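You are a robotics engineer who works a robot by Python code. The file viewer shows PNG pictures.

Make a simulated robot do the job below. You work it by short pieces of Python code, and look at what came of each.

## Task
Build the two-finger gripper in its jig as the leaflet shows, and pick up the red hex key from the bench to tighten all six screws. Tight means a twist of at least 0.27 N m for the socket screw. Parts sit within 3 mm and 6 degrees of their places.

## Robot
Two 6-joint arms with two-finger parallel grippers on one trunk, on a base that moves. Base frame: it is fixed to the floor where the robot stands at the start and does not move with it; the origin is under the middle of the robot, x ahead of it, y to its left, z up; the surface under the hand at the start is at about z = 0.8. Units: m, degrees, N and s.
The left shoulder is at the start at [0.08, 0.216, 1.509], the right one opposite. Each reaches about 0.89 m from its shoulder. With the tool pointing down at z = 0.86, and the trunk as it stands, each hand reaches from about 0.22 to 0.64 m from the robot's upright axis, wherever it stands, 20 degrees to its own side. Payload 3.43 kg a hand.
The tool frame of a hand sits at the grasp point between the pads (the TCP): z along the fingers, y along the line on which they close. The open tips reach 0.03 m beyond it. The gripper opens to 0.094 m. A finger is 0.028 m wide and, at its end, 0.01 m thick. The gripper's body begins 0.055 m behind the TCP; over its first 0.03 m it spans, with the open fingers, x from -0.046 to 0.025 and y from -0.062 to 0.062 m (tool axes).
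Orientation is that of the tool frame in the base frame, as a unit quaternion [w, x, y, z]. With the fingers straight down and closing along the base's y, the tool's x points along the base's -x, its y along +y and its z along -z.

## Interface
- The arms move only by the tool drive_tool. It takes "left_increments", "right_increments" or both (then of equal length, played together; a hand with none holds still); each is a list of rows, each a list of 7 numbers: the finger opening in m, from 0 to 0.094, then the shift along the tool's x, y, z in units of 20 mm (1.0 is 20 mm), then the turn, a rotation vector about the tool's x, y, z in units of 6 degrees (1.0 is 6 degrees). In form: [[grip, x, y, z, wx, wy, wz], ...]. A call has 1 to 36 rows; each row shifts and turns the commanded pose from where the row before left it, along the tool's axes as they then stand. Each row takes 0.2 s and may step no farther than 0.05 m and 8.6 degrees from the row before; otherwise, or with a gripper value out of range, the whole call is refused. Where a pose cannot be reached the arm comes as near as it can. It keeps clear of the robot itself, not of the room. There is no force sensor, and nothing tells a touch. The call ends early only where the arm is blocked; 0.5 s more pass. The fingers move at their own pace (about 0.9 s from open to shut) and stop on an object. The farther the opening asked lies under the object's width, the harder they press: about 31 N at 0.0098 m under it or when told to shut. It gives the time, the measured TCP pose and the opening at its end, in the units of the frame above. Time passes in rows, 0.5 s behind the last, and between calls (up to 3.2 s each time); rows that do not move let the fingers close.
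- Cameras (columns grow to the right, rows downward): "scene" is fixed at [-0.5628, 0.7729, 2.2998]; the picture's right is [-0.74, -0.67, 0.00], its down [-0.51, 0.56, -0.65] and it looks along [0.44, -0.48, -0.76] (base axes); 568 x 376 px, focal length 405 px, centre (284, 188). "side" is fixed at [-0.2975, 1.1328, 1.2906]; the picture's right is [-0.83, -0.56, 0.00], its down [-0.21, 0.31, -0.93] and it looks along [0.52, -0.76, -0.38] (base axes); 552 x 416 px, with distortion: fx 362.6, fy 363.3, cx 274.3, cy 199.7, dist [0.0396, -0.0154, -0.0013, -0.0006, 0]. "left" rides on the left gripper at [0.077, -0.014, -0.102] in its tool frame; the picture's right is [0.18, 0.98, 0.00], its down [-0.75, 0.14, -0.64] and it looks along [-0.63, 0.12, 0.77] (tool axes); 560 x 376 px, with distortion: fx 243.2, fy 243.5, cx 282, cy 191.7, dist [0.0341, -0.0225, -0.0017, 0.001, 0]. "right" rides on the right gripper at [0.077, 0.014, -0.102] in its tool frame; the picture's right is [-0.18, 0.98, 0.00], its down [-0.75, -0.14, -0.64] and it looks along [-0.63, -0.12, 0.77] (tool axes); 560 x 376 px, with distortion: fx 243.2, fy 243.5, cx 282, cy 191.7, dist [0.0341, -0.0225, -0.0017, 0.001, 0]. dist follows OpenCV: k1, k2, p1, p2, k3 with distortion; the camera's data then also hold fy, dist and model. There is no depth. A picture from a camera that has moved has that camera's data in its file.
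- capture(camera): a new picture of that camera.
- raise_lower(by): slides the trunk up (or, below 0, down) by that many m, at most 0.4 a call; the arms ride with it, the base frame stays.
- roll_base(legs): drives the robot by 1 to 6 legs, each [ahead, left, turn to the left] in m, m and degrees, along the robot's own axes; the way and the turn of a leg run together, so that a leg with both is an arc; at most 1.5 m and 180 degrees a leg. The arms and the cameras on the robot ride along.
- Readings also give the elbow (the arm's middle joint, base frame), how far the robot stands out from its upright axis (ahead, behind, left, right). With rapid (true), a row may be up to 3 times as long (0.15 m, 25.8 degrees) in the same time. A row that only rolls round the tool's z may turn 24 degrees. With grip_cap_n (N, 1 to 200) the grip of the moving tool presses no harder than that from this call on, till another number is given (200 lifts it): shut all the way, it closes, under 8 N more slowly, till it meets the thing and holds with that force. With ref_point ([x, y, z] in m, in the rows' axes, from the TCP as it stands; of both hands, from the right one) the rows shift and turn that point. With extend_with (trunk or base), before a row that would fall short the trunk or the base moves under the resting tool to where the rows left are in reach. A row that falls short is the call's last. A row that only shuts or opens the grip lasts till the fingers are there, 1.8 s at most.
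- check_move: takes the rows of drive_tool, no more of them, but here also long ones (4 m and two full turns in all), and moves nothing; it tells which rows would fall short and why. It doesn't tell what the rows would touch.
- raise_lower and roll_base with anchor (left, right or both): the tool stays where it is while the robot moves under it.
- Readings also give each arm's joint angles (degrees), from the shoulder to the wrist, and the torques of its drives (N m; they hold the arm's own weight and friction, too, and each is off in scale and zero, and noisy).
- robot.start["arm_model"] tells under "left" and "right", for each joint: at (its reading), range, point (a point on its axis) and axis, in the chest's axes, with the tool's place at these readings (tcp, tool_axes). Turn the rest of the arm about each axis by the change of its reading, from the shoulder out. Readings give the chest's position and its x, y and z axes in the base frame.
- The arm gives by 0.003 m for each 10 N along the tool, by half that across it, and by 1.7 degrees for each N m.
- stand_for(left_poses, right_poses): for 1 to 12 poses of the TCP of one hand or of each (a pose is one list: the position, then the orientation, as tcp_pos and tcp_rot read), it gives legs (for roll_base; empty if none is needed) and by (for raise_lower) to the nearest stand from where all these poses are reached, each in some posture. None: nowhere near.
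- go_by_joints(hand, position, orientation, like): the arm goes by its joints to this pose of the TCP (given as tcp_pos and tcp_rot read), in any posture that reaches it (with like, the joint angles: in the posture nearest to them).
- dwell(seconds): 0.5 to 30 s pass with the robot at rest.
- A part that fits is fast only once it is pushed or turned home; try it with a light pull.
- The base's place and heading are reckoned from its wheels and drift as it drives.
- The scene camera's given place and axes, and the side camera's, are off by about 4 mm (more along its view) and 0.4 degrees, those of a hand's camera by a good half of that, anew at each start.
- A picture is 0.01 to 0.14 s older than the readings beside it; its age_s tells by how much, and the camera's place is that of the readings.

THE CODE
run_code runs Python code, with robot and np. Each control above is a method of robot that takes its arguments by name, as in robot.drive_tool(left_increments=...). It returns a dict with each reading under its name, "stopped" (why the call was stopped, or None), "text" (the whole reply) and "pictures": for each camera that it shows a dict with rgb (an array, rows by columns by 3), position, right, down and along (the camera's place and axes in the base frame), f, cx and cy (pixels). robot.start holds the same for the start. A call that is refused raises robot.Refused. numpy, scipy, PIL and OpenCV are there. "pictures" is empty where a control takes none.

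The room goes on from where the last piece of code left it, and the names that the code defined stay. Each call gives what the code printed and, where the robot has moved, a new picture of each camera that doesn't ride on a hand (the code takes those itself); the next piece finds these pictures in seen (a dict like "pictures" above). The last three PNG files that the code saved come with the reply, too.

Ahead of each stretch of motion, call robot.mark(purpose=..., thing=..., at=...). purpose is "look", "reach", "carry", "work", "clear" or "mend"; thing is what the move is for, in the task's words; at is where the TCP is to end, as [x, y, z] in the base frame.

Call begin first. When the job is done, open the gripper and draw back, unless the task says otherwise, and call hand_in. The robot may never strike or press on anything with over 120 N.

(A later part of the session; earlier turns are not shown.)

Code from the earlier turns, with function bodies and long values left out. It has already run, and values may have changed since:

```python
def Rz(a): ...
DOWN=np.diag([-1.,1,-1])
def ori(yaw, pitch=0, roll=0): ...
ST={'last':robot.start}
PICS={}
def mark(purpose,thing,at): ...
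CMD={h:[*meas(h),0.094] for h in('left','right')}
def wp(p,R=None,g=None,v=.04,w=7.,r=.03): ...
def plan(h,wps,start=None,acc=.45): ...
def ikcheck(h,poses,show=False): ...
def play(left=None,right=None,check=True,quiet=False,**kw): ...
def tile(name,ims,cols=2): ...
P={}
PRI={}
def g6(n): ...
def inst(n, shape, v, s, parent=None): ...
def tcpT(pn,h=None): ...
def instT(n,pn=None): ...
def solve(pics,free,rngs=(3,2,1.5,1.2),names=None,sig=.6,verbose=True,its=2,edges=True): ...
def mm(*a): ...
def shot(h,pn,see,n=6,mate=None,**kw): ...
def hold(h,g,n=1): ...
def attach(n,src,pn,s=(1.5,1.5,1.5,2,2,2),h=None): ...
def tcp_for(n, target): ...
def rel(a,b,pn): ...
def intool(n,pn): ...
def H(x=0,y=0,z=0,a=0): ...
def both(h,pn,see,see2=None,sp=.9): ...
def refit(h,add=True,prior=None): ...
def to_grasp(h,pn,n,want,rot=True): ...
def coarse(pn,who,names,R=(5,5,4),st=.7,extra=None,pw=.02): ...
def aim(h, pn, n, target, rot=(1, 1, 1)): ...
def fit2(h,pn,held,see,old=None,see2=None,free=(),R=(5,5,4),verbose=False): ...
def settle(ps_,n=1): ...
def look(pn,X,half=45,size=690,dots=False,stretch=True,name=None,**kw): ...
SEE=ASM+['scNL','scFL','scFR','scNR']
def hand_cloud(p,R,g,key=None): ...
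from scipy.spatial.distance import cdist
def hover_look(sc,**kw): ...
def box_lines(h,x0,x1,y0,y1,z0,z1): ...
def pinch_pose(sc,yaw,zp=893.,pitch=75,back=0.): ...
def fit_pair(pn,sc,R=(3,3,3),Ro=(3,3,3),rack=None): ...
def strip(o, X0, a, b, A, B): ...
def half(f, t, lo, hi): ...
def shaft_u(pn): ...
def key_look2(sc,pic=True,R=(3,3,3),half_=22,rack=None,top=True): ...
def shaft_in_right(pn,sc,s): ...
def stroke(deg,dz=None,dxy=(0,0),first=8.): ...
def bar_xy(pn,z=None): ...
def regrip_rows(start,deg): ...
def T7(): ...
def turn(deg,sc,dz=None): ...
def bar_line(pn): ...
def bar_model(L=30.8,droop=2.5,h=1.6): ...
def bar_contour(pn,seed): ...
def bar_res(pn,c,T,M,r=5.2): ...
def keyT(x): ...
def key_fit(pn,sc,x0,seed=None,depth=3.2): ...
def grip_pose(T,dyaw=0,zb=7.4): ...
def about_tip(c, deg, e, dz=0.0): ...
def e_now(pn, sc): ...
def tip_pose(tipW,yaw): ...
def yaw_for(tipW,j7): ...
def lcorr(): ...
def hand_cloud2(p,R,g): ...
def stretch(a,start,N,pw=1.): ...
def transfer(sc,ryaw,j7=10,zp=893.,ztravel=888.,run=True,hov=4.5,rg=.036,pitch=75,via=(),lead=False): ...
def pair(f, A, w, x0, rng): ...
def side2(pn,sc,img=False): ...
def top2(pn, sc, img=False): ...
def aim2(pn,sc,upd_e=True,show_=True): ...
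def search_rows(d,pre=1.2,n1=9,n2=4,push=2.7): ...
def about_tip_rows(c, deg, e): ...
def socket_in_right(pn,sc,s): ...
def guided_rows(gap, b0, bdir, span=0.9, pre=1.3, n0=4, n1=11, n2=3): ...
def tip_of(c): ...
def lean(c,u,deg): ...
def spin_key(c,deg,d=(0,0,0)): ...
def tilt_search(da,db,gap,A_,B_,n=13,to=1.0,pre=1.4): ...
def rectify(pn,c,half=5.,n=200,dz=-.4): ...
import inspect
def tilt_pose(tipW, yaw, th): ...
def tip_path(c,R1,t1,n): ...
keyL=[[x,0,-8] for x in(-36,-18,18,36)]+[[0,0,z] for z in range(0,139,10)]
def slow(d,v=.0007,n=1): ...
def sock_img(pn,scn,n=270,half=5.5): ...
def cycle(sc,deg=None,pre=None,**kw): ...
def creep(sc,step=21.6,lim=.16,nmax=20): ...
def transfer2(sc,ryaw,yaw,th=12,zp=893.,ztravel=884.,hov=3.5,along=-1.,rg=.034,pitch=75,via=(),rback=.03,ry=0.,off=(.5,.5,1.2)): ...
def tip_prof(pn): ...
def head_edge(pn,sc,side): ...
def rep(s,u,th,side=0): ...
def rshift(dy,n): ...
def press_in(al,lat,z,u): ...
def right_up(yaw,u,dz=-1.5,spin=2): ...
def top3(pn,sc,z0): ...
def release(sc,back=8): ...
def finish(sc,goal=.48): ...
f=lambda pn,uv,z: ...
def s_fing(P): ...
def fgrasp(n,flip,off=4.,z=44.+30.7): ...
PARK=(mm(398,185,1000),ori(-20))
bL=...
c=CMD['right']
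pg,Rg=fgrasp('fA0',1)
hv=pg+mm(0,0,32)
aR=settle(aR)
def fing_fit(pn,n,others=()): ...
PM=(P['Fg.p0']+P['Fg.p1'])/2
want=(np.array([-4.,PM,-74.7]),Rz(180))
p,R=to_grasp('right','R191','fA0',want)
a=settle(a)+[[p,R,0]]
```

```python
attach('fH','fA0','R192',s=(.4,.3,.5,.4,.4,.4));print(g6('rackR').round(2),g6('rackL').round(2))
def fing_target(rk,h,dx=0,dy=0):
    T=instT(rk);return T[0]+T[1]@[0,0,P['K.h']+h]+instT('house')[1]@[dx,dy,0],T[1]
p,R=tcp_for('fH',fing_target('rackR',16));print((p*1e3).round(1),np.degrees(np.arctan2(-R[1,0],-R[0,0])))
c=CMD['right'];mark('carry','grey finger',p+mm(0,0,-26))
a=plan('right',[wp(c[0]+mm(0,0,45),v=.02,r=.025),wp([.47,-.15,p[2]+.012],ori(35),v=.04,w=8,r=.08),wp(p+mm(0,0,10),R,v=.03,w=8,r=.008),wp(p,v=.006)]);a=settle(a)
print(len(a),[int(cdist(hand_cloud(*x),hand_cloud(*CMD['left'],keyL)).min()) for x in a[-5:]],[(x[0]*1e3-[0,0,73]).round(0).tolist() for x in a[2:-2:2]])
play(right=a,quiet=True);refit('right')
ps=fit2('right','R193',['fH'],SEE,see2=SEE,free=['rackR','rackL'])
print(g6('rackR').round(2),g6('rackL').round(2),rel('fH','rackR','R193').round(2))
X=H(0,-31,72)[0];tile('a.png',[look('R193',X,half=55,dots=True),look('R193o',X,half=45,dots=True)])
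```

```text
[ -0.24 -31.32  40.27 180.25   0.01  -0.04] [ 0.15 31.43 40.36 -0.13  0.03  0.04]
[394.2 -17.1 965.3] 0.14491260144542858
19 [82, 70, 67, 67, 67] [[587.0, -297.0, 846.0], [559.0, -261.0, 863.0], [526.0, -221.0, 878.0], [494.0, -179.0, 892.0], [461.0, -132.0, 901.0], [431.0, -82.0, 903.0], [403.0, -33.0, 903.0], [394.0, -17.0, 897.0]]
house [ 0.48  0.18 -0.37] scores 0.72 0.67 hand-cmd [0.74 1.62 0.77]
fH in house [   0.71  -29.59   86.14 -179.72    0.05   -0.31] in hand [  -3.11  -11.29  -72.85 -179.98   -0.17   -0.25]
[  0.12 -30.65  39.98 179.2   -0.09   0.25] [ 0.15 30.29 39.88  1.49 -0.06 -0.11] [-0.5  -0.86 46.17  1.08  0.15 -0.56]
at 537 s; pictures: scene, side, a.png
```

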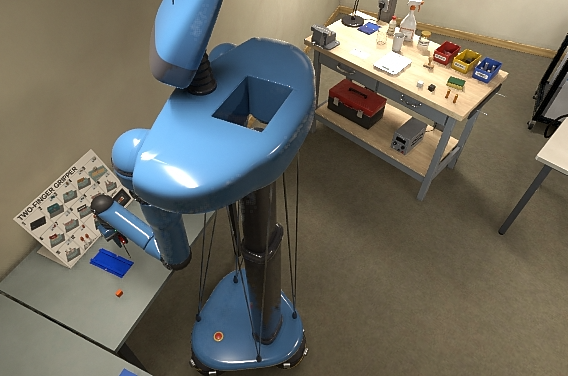

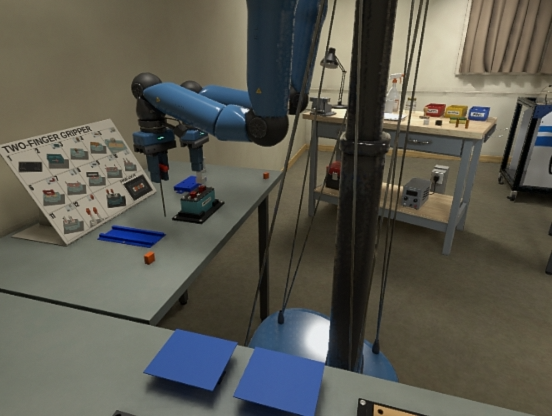

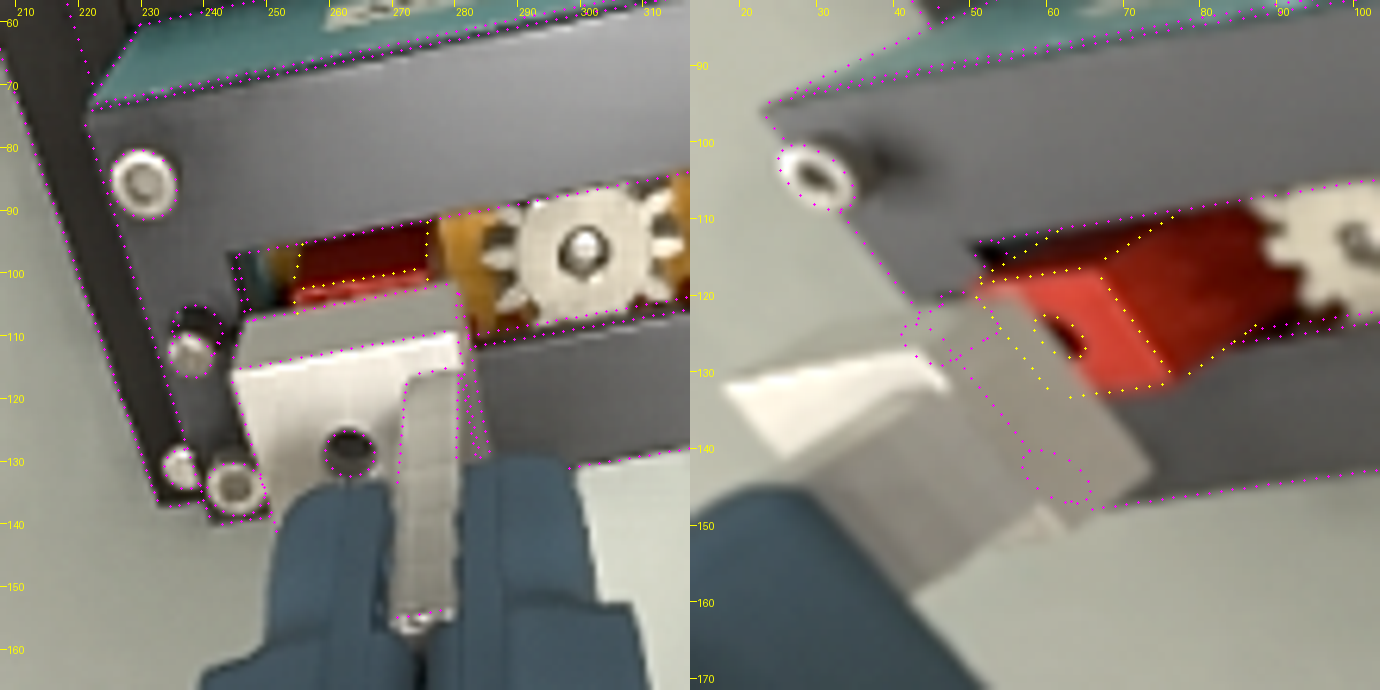

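```python
PICS['R193o']['see']=SEE+['fH']
for k in 'xyzabc':P['R193o.'+k]=P['L191.'+k]
solve(['R193','R193o','L191'],['R193','R193o','L191','house','fH','rackR','rackL'],rngs=(2,1.5,1.2),verbose=False)
print(g6('house').round(2),g6('rackR').round(2),g6('rackL').round(2),'\nin hand',g6('fH').round(2),'rel',rel('fH','rackR','R193').round(2));print(PRI['rackR.x'],PRI['rackR.y'],PRI['rackR.a'],PRI['rackR.z'])
tile('a.png',[look('R193',H(0,-27,72)[0],half=28,dots=True),look('R193o',X,half=30,dots=True),look('R193',H(0,31,69)[0],half=28,dots=True),look('R193',H(0,-27,72)[0],half=28)])
```

```text
[ 0.49  0.15  0.06 -0.37 -0.   -0.  ] [  0.08 -30.68  40.08 179.21  -0.1    0.49] [ 0.13 30.22 39.77  1.74 -0.1  -0.25] 
in hand [  -3.06  -11.31  -72.95 -180.01   -0.21   -0.24] rel [-0.61 -0.7  45.93  1.05  0.11 -0.78]
(-0.2, 1.0) (-32.0, 1.0) (180.0, 1.5) (40.5, 0.7)
at 537 s; pictures: a.png
```

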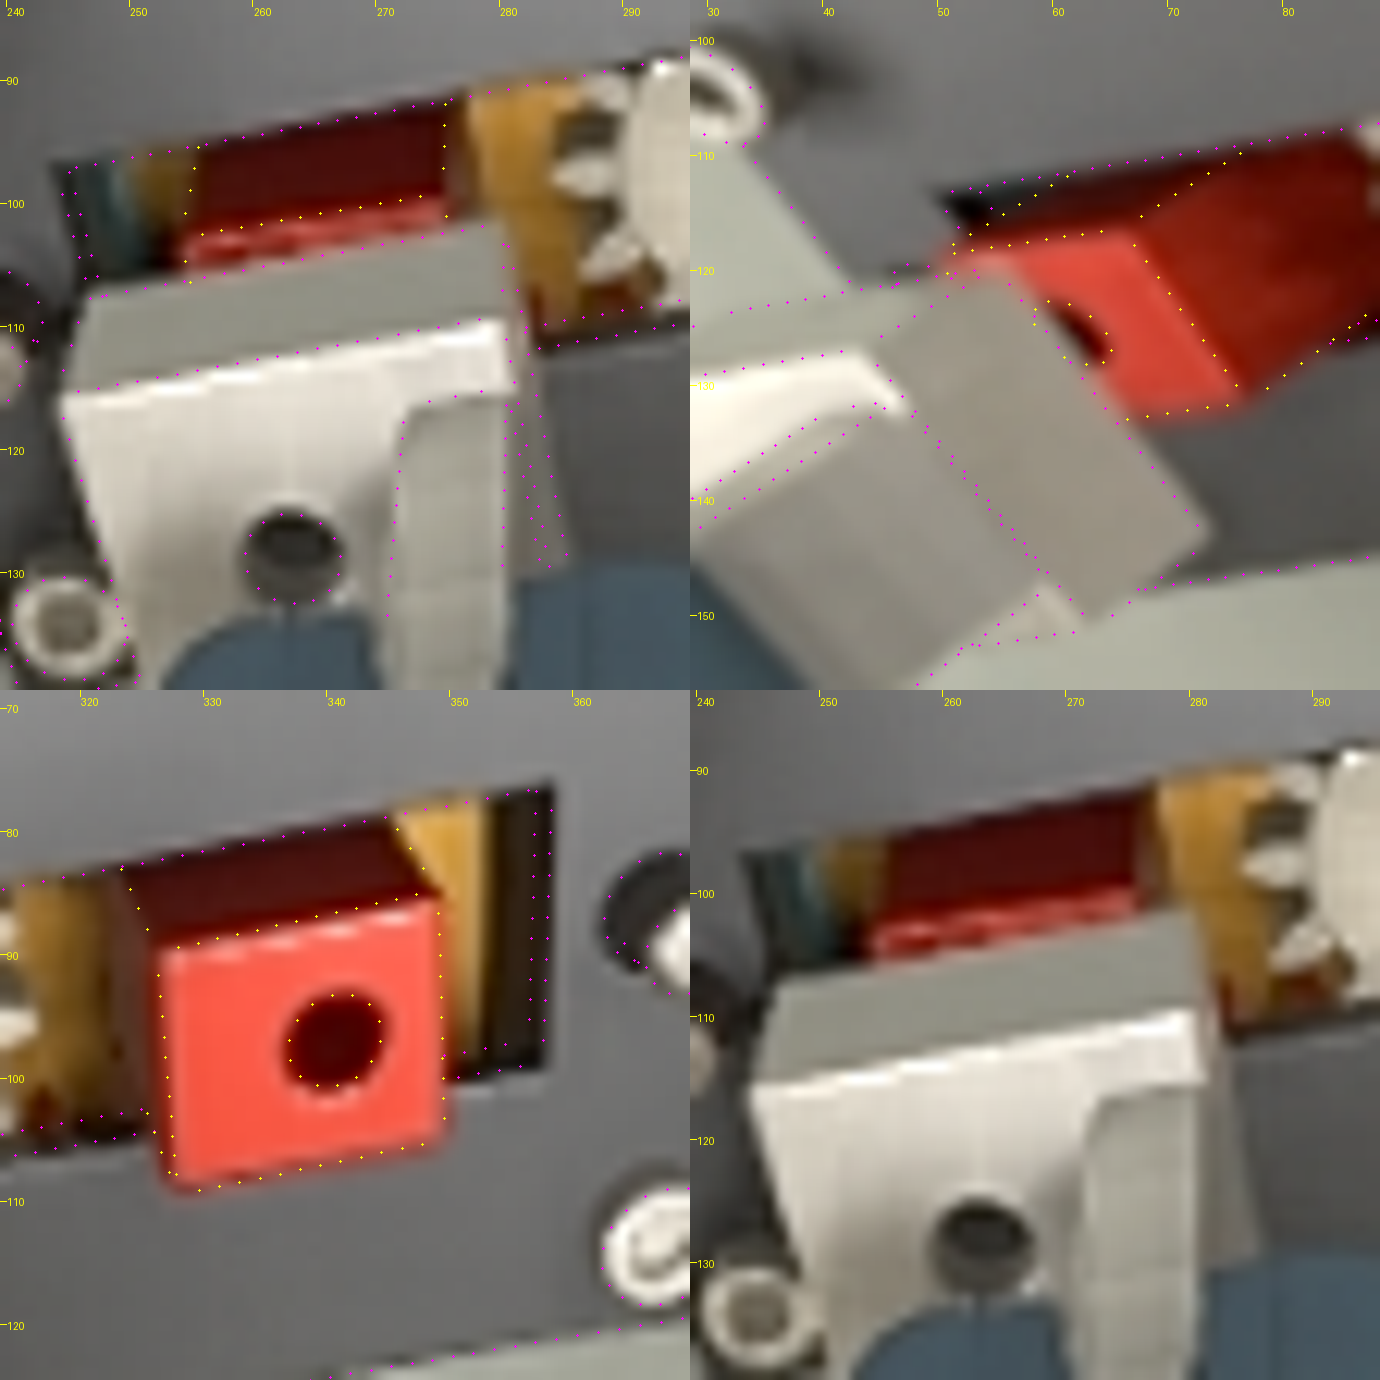

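```python
P['rackR.a']=179.6;P['rackR.b']=P['rackR.c']=0;P['rackL.a']=.6;P['rackL.b']=P['rackL.c']=0
def fing_look(pn,rk,old,free=(),pic=True,held='fH',see=None):
    see=SEE if see is None else see
    both('right',pn,see+[held],sp=1.3)
    for k in 'xyzabc':P[pn+'o.'+k]=P[old+'o.'+k]
    for k in 'xyz':P[pn+'.'+k]=.7*P[old+'.'+k]
    fix=['house','jig','cover'];a=coarse(pn,pn,fix,R=(3,3,3),st=.6);solve([pn],[pn,'house'],rngs=(2,),names=fix,verbose=False)
    solve([pn,pn+'o'],[pn,pn+'o','house',held]+list(free),rngs=(2,1.5,1.2),verbose=False)
    r=rel(held,rk,pn);r[2]-=P['K.h'] if rk.startswith('rack') else 0
    print(pn,'house',g6('house')[[0,1,3]].round(2),'hand-cmd',(tcpT(pn)[0]-PICS[pn]['cmd'][0]*1e3).round(2),'in hand',g6(held).round(2),'\n on',rk,r.round(2),'in house',rel(held,'house',pn).round(2),'T',np.array(ST['last']['right_joint torques'])[[1,3,5]])
    if pic:
        X=instT(held,pn)[0]+[0,0,5];tile('a.png',[look(pn,X,half=35,dots=True),look(pn+'o',X,half=30,dots=True)])
    return r
p,R=aim('right','R193','fH',fing_target('rackR',1.8),rot=(0,.5,1))
a=settle(plan('right',[wp(p+mm(0,0,4),R,v=.006,r=.002),wp(p,v=.0015)]));play(right=a,quiet=True);r=fing_look('R194','rackR','R193')
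```

```text
R194 house [ 0.45  0.36 -0.36] hand-cmd [ 0.49  0.87 -0.4 ] in hand [  -3.03  -11.43  -72.8  -179.98   -0.16   -0.08] 
 on rackR [ 0.28  1.02  0.76  0.22 -0.03 -0.18] in house [ -0.21 -31.7   69.78 179.82  -0.03  -0.18] T [8.71 6.55 0.29]
at 538 s; pictures: scene, side, a.png
```

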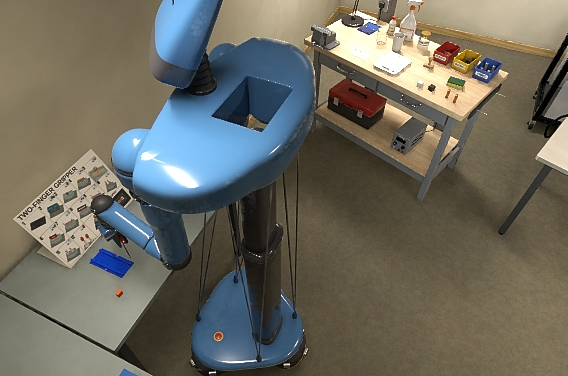

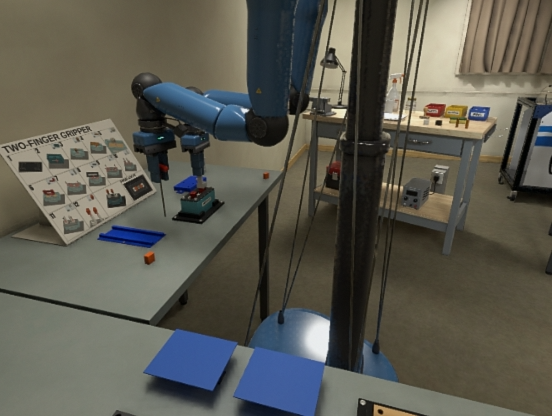

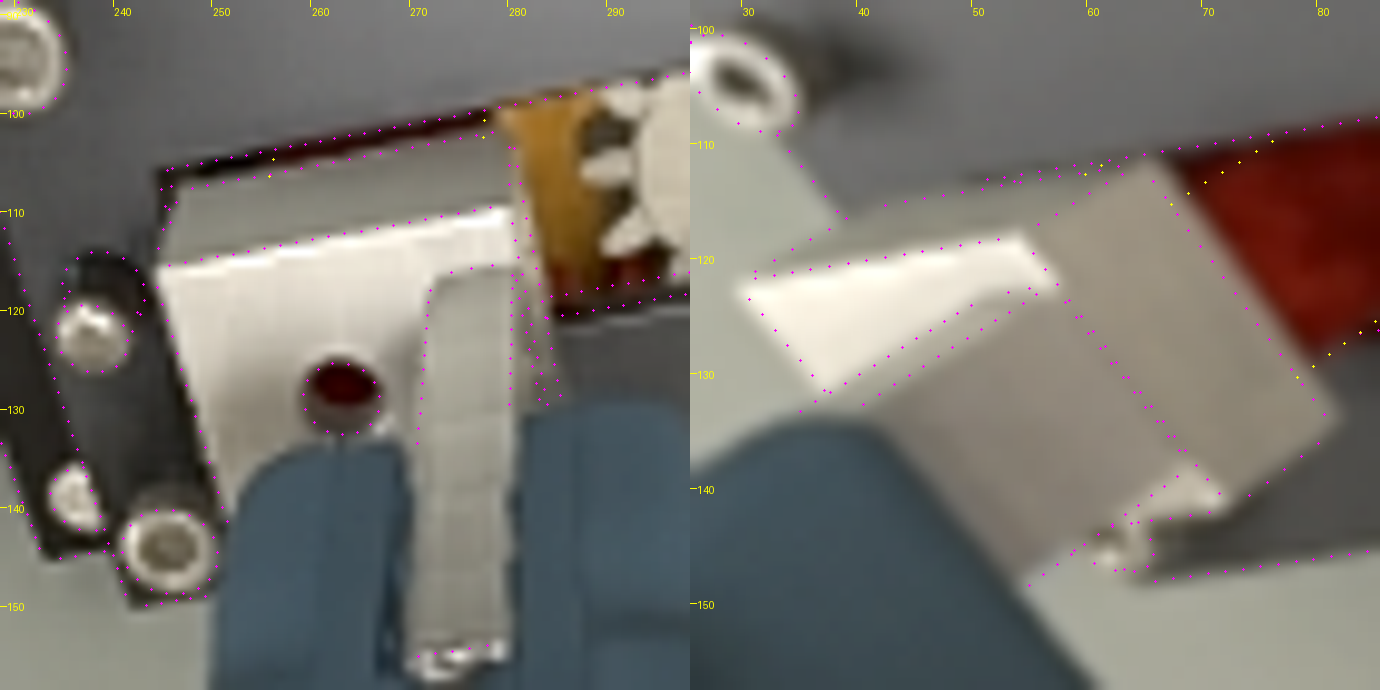

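```python
c=CMD['right'];d=mm(.2,.8,-.3)
a=settle(plan('right',[wp(c[0]+d,v=.0004,r=0),wp(c[0]+d+mm(0,0,-2.6),v=.0007)]));play(right=a,quiet=True);r=fing_look('R195','rackR','R194')
```

```text
R195 house [ 0.46  0.26 -0.38] hand-cmd [ 1.25  0.   -0.64] in hand [  -2.96  -11.46  -72.75 -179.99   -0.02   -0.08] 
 on rackR [-0.76  0.92 -2.33  0.26  0.11 -0.25] in house [  0.84 -31.61  66.69 179.86   0.11  -0.25] T [8.99 7.26 0.35]
at 540 s; pictures: scene, side, a.png
```

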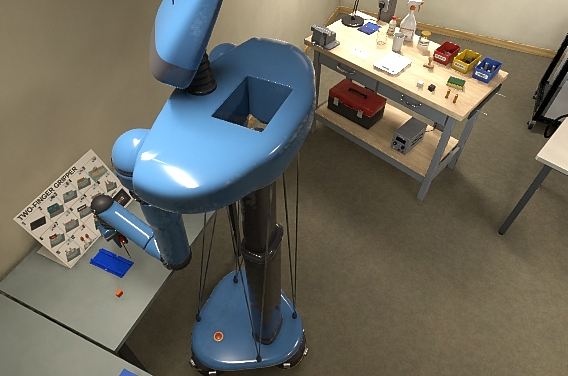

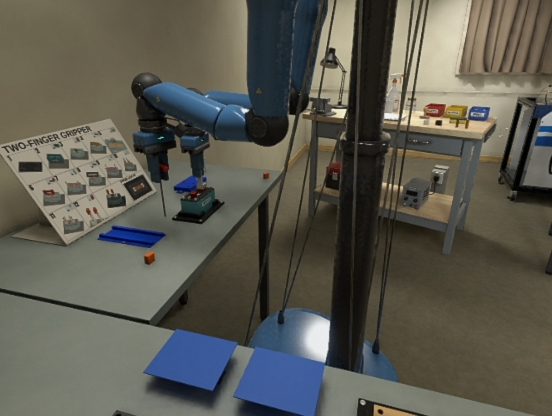

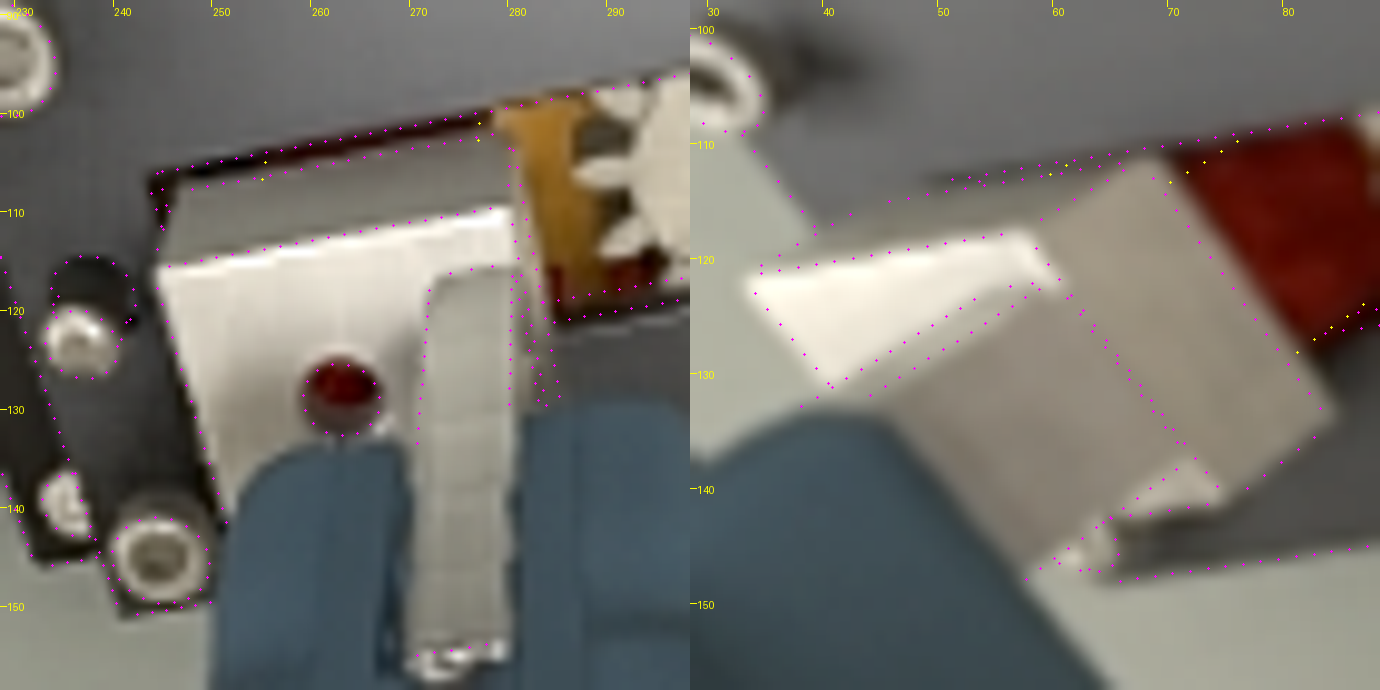

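```python
c=CMD['right']
a=settle(plan('right',[wp(c[0]+mm(-.6,-.1,-6.5),v=.002,r=0),wp(c[0]+mm(-.6,-.2,-9.3),v=.001)]));play(right=a,quiet=True);r=fing_look('R196','rackR','R195')
```

```text
R196 house [ 0.45  0.32 -0.37] hand-cmd [0.85 0.91 2.57] in hand [  -2.97  -11.48  -72.93 -180.     -0.12   -0.15] 
 on rackR [ 0.03  0.44 -8.6   0.2   0.19 -0.21] in house [  0.04 -31.12  60.42 179.8    0.19  -0.21] T [5.34 4.43 0.3 ]
at 542 s; pictures: scene, side, a.png
```

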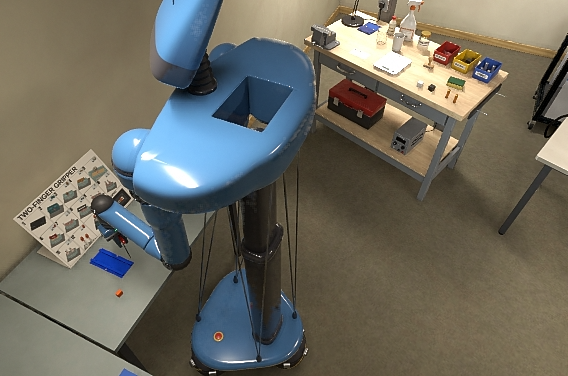

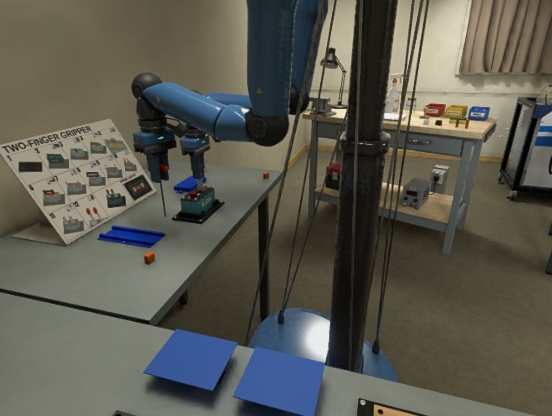

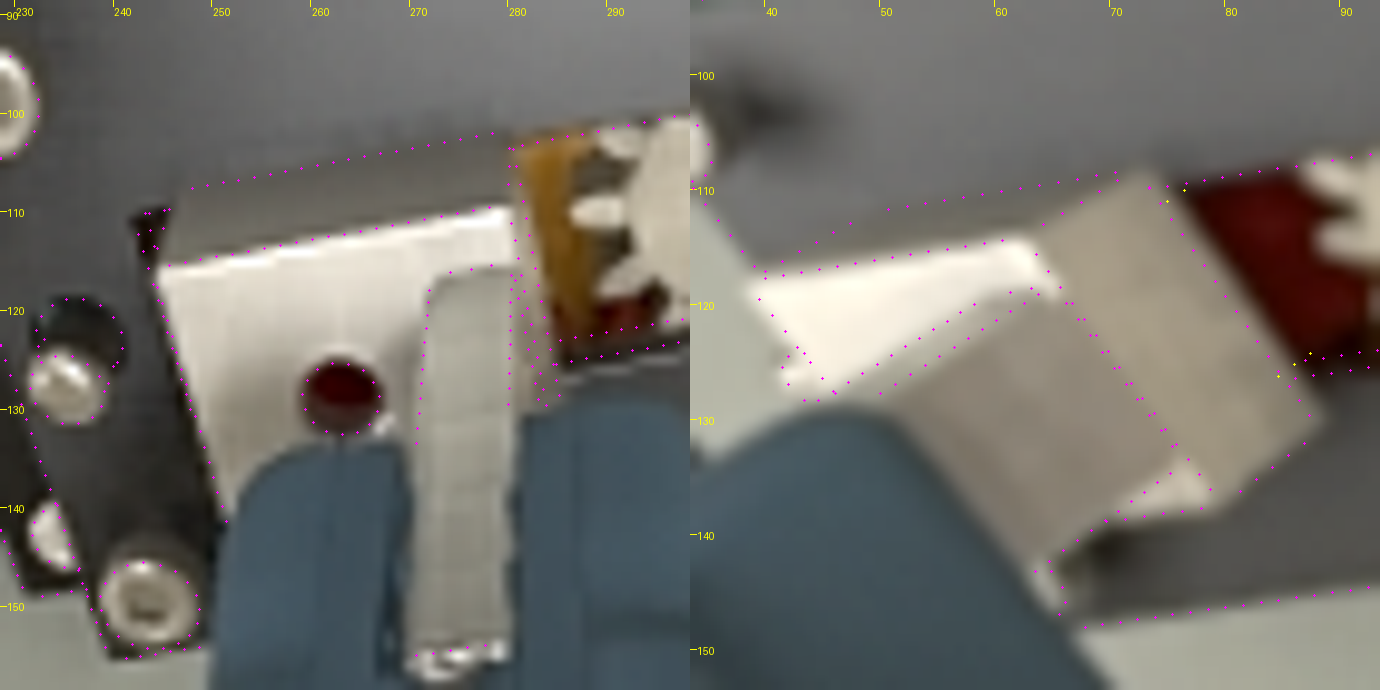

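```python
c=CMD['right'];mark('work','grey finger',c[0]+mm(0,-1.7,1.8))
a=settle(plan('right',[wp(c[0]+mm(0,-.3,1.8),v=.001,r=0),wp(c[0]+mm(0,-1.7,1.8),v=.0005)]));play(right=a,quiet=True)
PRI['rackL.y']=(31,2.);PRI['rackL.a']=(0,.5);r=fing_look('R197','rackR','R196',free=['rackL'],pic=False);print(g6('rackL').round(2))
tile('a.png',[look('R196',H(0,0,58)[0],half=75),look('R197',H(0,0,58)[0],half=75,dots=True)])
```

```text
R197 house [ 0.46  0.27 -0.38] hand-cmd [0.1  1.93 0.71] in hand [  -3.02  -11.45  -72.81 -179.92   -0.15   -0.14] 
 on rackR [ 0.92  0.85 -8.56  0.34  0.09 -0.36] in house [ -0.84 -31.53  60.46 179.94   0.09  -0.36] T [6.64 6.07 0.16]
[ 0.06 30.03 39.88  0.31 -0.05 -0.34]
at 543 s; pictures: scene, side, a.png
```

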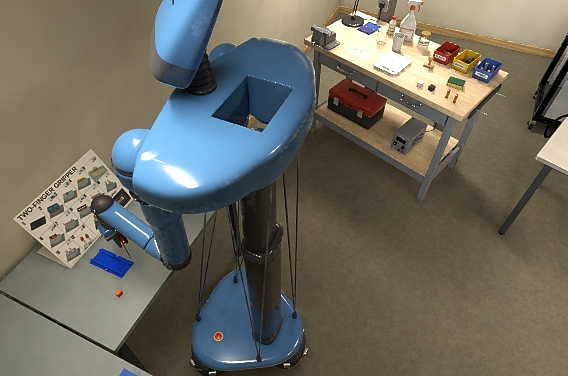

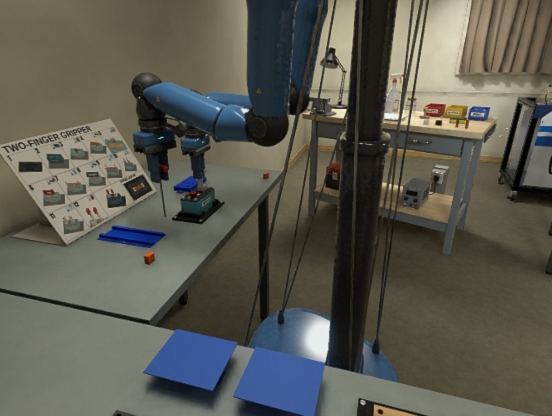

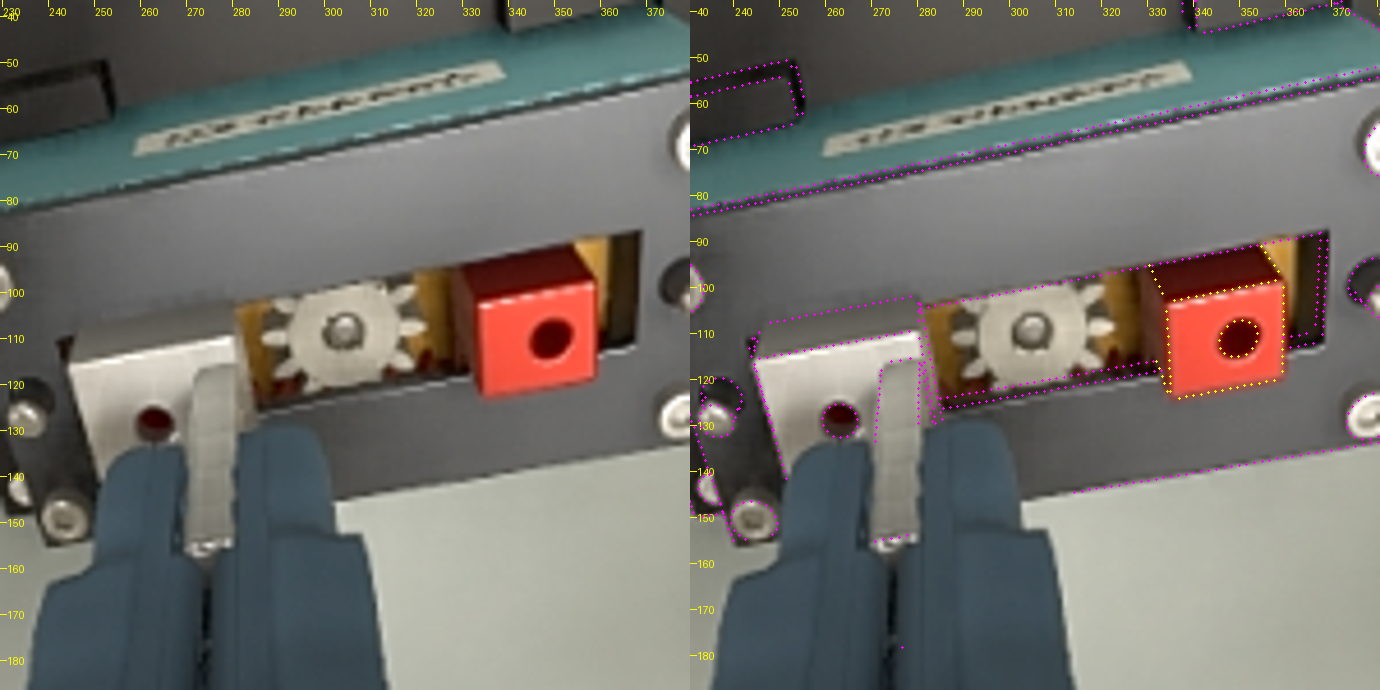

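```python
c=CMD['right'];a=settle(plan('right',[wp(c[0]+mm(.6,-1.1,.3),v=.0005)]));play(right=a,quiet=True)
r=fing_look('R198','rackR','R197',free=['rackL'],pic=False);print(g6('rackL').round(2))
tile('a.png',[look('R196',H(0,-12,58)[0],half=45),look('R198',H(0,-12,58)[0],half=45)])
```

```text
R198 house [ 0.45  0.21 -0.38] hand-cmd [-0.04  1.54  0.46] in hand [  -2.99  -11.47  -72.81 -180.04   -0.19   -0.17] 
 on rackR [ 0.54  2.29 -8.51  0.19 -0.06 -0.38] in house [ -0.48 -32.97  60.51 179.79  -0.06  -0.38] T [7.77 6.35 0.12]
[ 0.2  30.13 39.74  0.33  0.   -0.28]
at 544 s; pictures: scene, side, a.png
```

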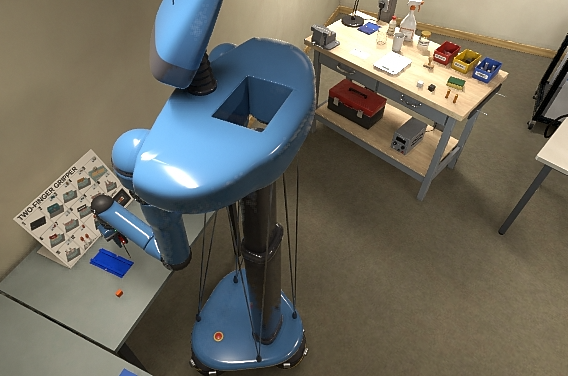

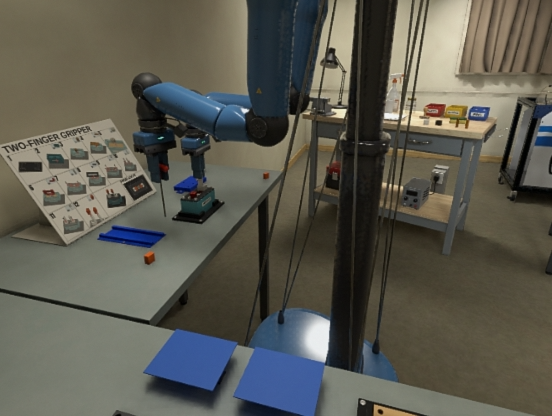

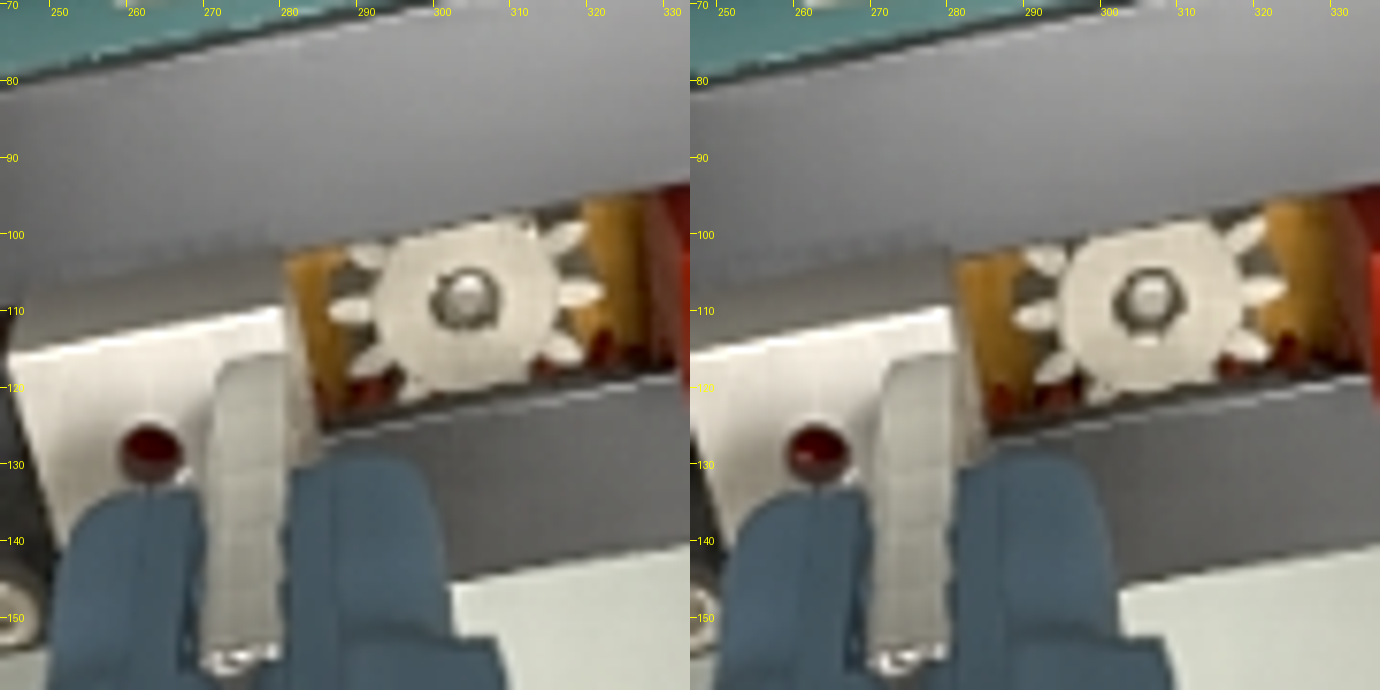

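```python
c=CMD['right'];a=settle(plan('right',[wp(c[0]+mm(.3,1.0,.2),v=.0005)]));play(right=a,quiet=True)
P['rackR.y']=-32.3;r=fing_look('R199','rackR','R198',pic=False)
X=instT('fH','R199')[0]+[0,0,12];tile('a.png',[look('R196',instT('fH','R196')[0]+[0,0,12],half=9,size=460),look('R198',instT('fH','R198')[0]+[0,0,12],half=9,size=460),look('R199',X,half=9,size=460)],3)
```

```text
R199 house [ 0.44  0.37 -0.39] hand-cmd [1.03 0.3  0.18] in hand [  -3.11  -11.46  -72.91 -180.09   -0.66   -0.17] 
 on rackR [-0.73  1.25 -8.69  0.13 -0.52 -0.24] in house [  0.8  -33.56  60.33 179.73  -0.52  -0.24] T [7.06 6.35 0.36]
at 545 s; pictures: scene, side, a.png
```

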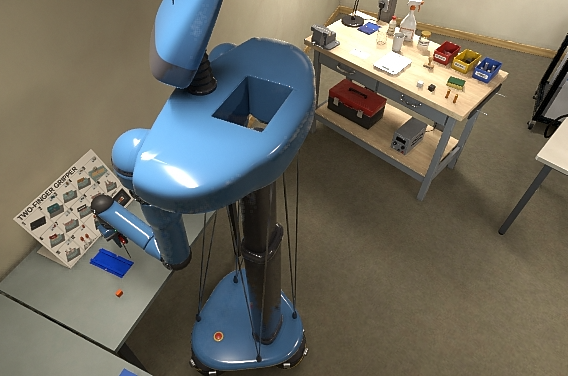

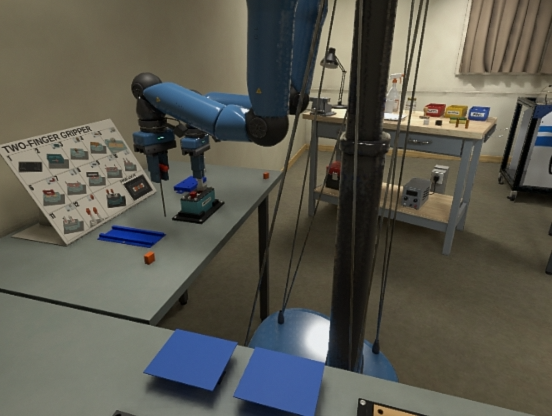

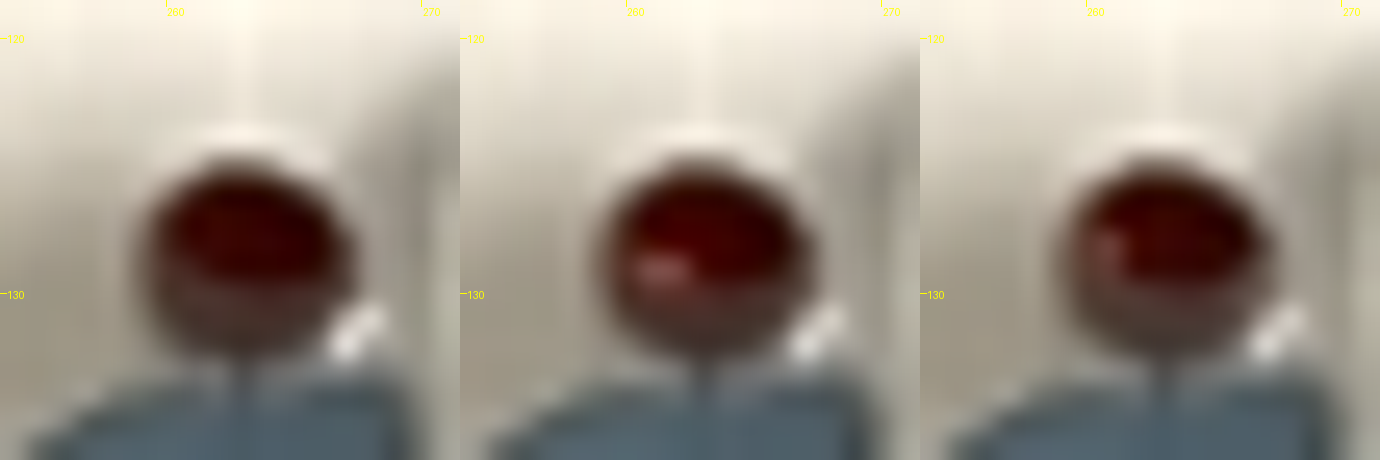

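```python
c=CMD['right'];a=settle(plan('right',[wp(c[0]+mm(-.7,.8,0),v=.0005)]));play(right=a,quiet=True)
P['rackR.y']=-32.8;r=fing_look('R200','rackR','R199',pic=False,free=['rackL']);print(g6('rackL').round(2))
tile('a.png',[look(q,instT('fH',q)[0]+[0,0,12],half=9,size=460) for q in('R196','R199','R200')],3)
```

```text
R200 house [ 0.46  0.34 -0.4 ] hand-cmd [0.32 0.77 0.26] in hand [  -3.11  -11.45  -72.89 -180.04   -0.72   -0.26] 
 on rackR [ 0.59 -0.48 -8.55  0.2  -0.48 -0.27] in house [ -0.51 -32.31  60.47 179.8   -0.48  -0.27] T [7.84 6.71 0.14]
[ 0.24 30.71 39.91  0.19 -0.06 -0.34]
at 546 s; pictures: scene, side, a.png
```

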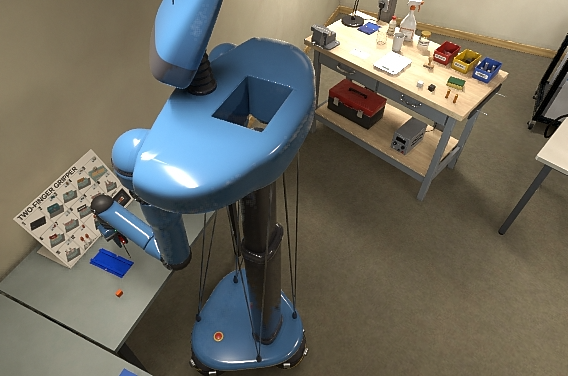

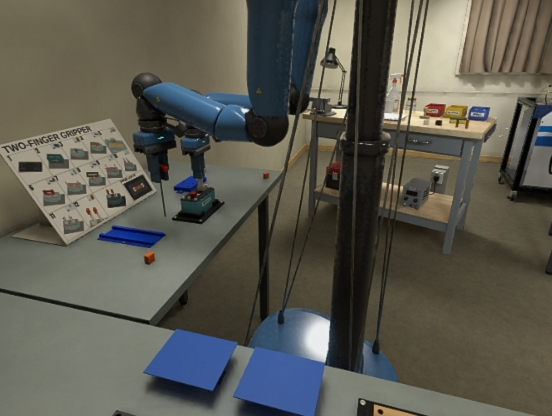

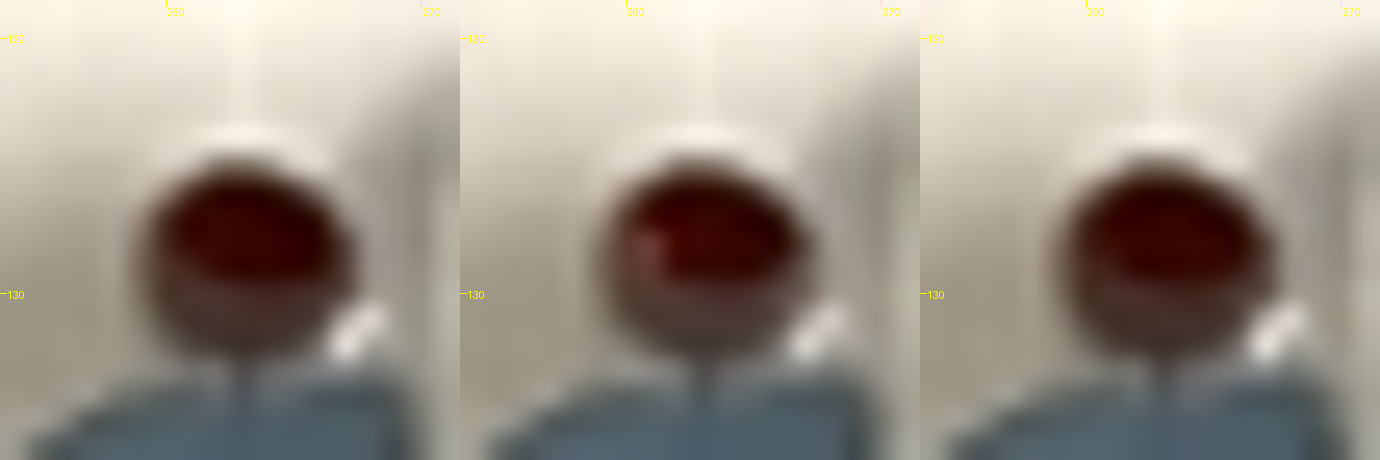

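```python
inst('fR','fing',rel('fH','house','R200'),[.8,.8,.4,1.5,.6,.6],parent='house');P['rackR.y']=-32.6;SEE2=SEE+['fR']
c=CMD['right'];pg,Rg=fgrasp('fB0',0);hv=pg+mm(0,0,32);mark('clear','grey finger',c[0]+mm(0,0,35))
a=hold('right',.022);a+=plan('right',[wp(c[0]+mm(0,0,34),v=.016,r=.008)],start=a[-1]);play(right=a[:1],quiet=True);CMD['right'][2]=.022
mark('reach','grey finger',pg)
a=plan('right',[wp(c[0]+mm(0,0,38),v=.016,r=.009),wp(mm(470,-170,975),ori(-15),g=.028,v=.04,r=.08),wp(hv+mm(0,0,18),Rg,v=.04,r=.015),wp(hv,v=.01)]);print([(x[0]*1e3).round(0).tolist() for x in a[:6]])
play(right=settle(a),quiet=True);refit('right')
fing_fit('R201','fB0');print(intool('fB0','R201').round(2))
shot('left','L201',SEE2,sp=1.3)
for k in 'xyzabc':P['L201.'+k]=P['L191.'+k]
solve(['L201'],['L201','house','fR','rackL'],rngs=(2,1.5,1.2),verbose=False);print(g6('fR').round(2),g6('rackL').round(2))
tile('a.png',[look('R201',instT('fB0')[0]+[0,0,30],half=80,dots=True),look('L201',H(0,-10,80)[0],half=70,dots=True)])
```

```text
[[394.0, -19.0, 948.0], [394.0, -19.0, 963.0], [395.0, -22.0, 977.0], [407.0, -45.0, 978.0], [423.0, -78.0, 977.0], [441.0, -112.0, 976.0]]
(array([0. , 0.7, 0. ]), 0.53) [ 577.16 -378.75  800.    -37.86    0.      0.  ] hand-cmd [ 0.54 -0.25  0.36] in hand 
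[  -3.58   10.67 -106.92    0.46   -0.22    0.12]
[ -0.74 -32.14  60.38 180.09   0.03   0.22] [-0.07 31.42 40.58  0.08 -0.11 -0.19]
at 550 s; pictures: scene, side, a.png
```

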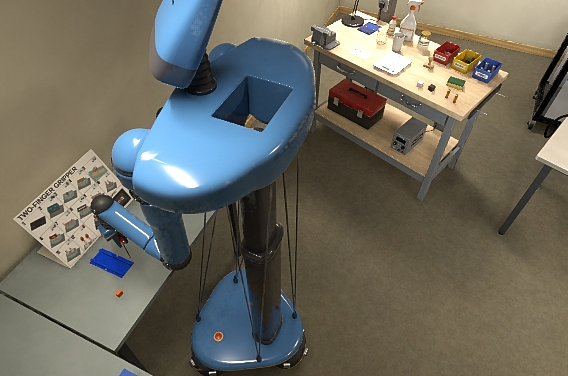

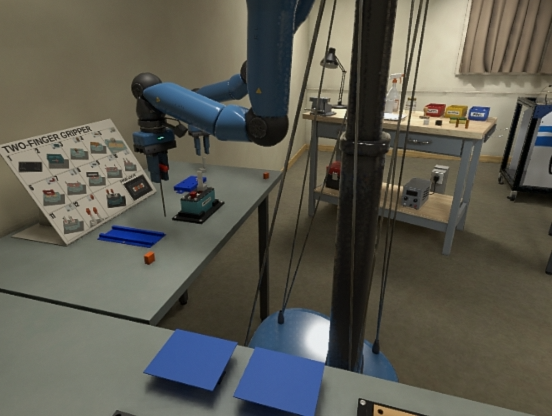

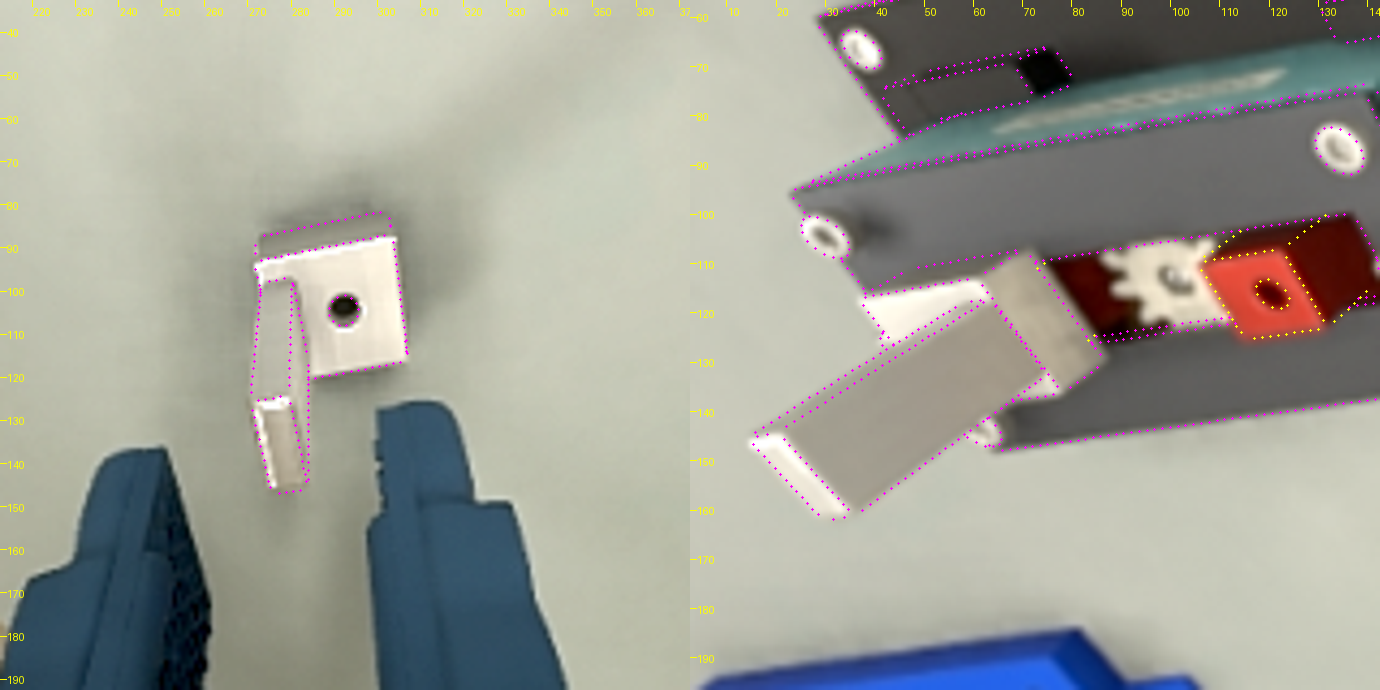

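```python
want=(np.array([-4.,-PM,-75.3]),np.eye(3));p,R=to_grasp('right','R201','fB0',want);print((p*1e3).round(1))
a=plan('right',[wp(p+mm(0,0,14),R,g=.022,v=.012,r=.004),wp(p,v=.006)]);a=settle(a)+[[p,R,0]]
play(right=a,quiet=True);print(ST['last']['right_gripper_width'])
fing_fit('R202','fB0');print(intool('fB0','R202').round(2));assert .005<ST['last']['right_gripper_width']<.0062
inst('fH2','fing',intool('fB0','R202'),(.4,.3,.5,.4,.4,.4),parent='right')
P['rackL.a']=.2;P['rackL.b']=P['rackL.c']=0;P['rackL.z']=40.1;P['rackL.y']=31.
p,R=tcp_for('fH2',fing_target('rackL',16));print((p*1e3).round(1))
c=CMD['right'];a=plan('right',[wp(c[0]+mm(0,0,45),v=.02,r=.025),wp([.465,-.09,p[2]+.010],ori(-8),v=.04,r=.06),wp([.432,p[1]-.004,p[2]+.010],R,v=.04,r=.03),wp(p+mm(0,0,8),R,v=.015,r=.006),wp(p,v=.006)]);a=settle(a)
print(len(a),[int(cdist(hand_cloud(*x),hand_cloud(*CMD['left'],keyL)).min()) for x in a[-5:]],[(x[0]*1e3+x[1]@DOWN@g6('fH2')[:3]).round(0).tolist() for x in a[8:]],instT('fR')[0])
tile('a.png',[look('R202',instT('fB0')[0]+[0,0,25],half=60,dots=True)])
```

```text
[ 572.9 -389.8  874.9]
0.0058
(array([0. , 0. , 0.7]), 0.58) [ 576.72 -378.66  800.    -37.94    0.      0.  ] hand-cmd [ 0.56 -0.2  -0.46] in hand 
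[ -4.72  10.83 -74.47  -0.13   0.26  -0.09]
[396.2  22.9 966.7]
19 [31, 28, 29, 30, 30] [[489.0, -150.0, 889.0], [475.0, -113.0, 895.0], [462.0, -75.0, 900.0], [449.0, -38.0, 902.0], [437.0, -0.0, 902.0], [426.0, 22.0, 902.0], [414.0, 31.0, 901.0], [399.0, 33.0, 901.0], [392.0, 34.0, 897.0], [392.0, 34.0, 892.0], [392.0, 34.0, 892.0]] [390.8448 -29.3077 867.5424]
at 552 s; pictures: scene, side, a.png
```

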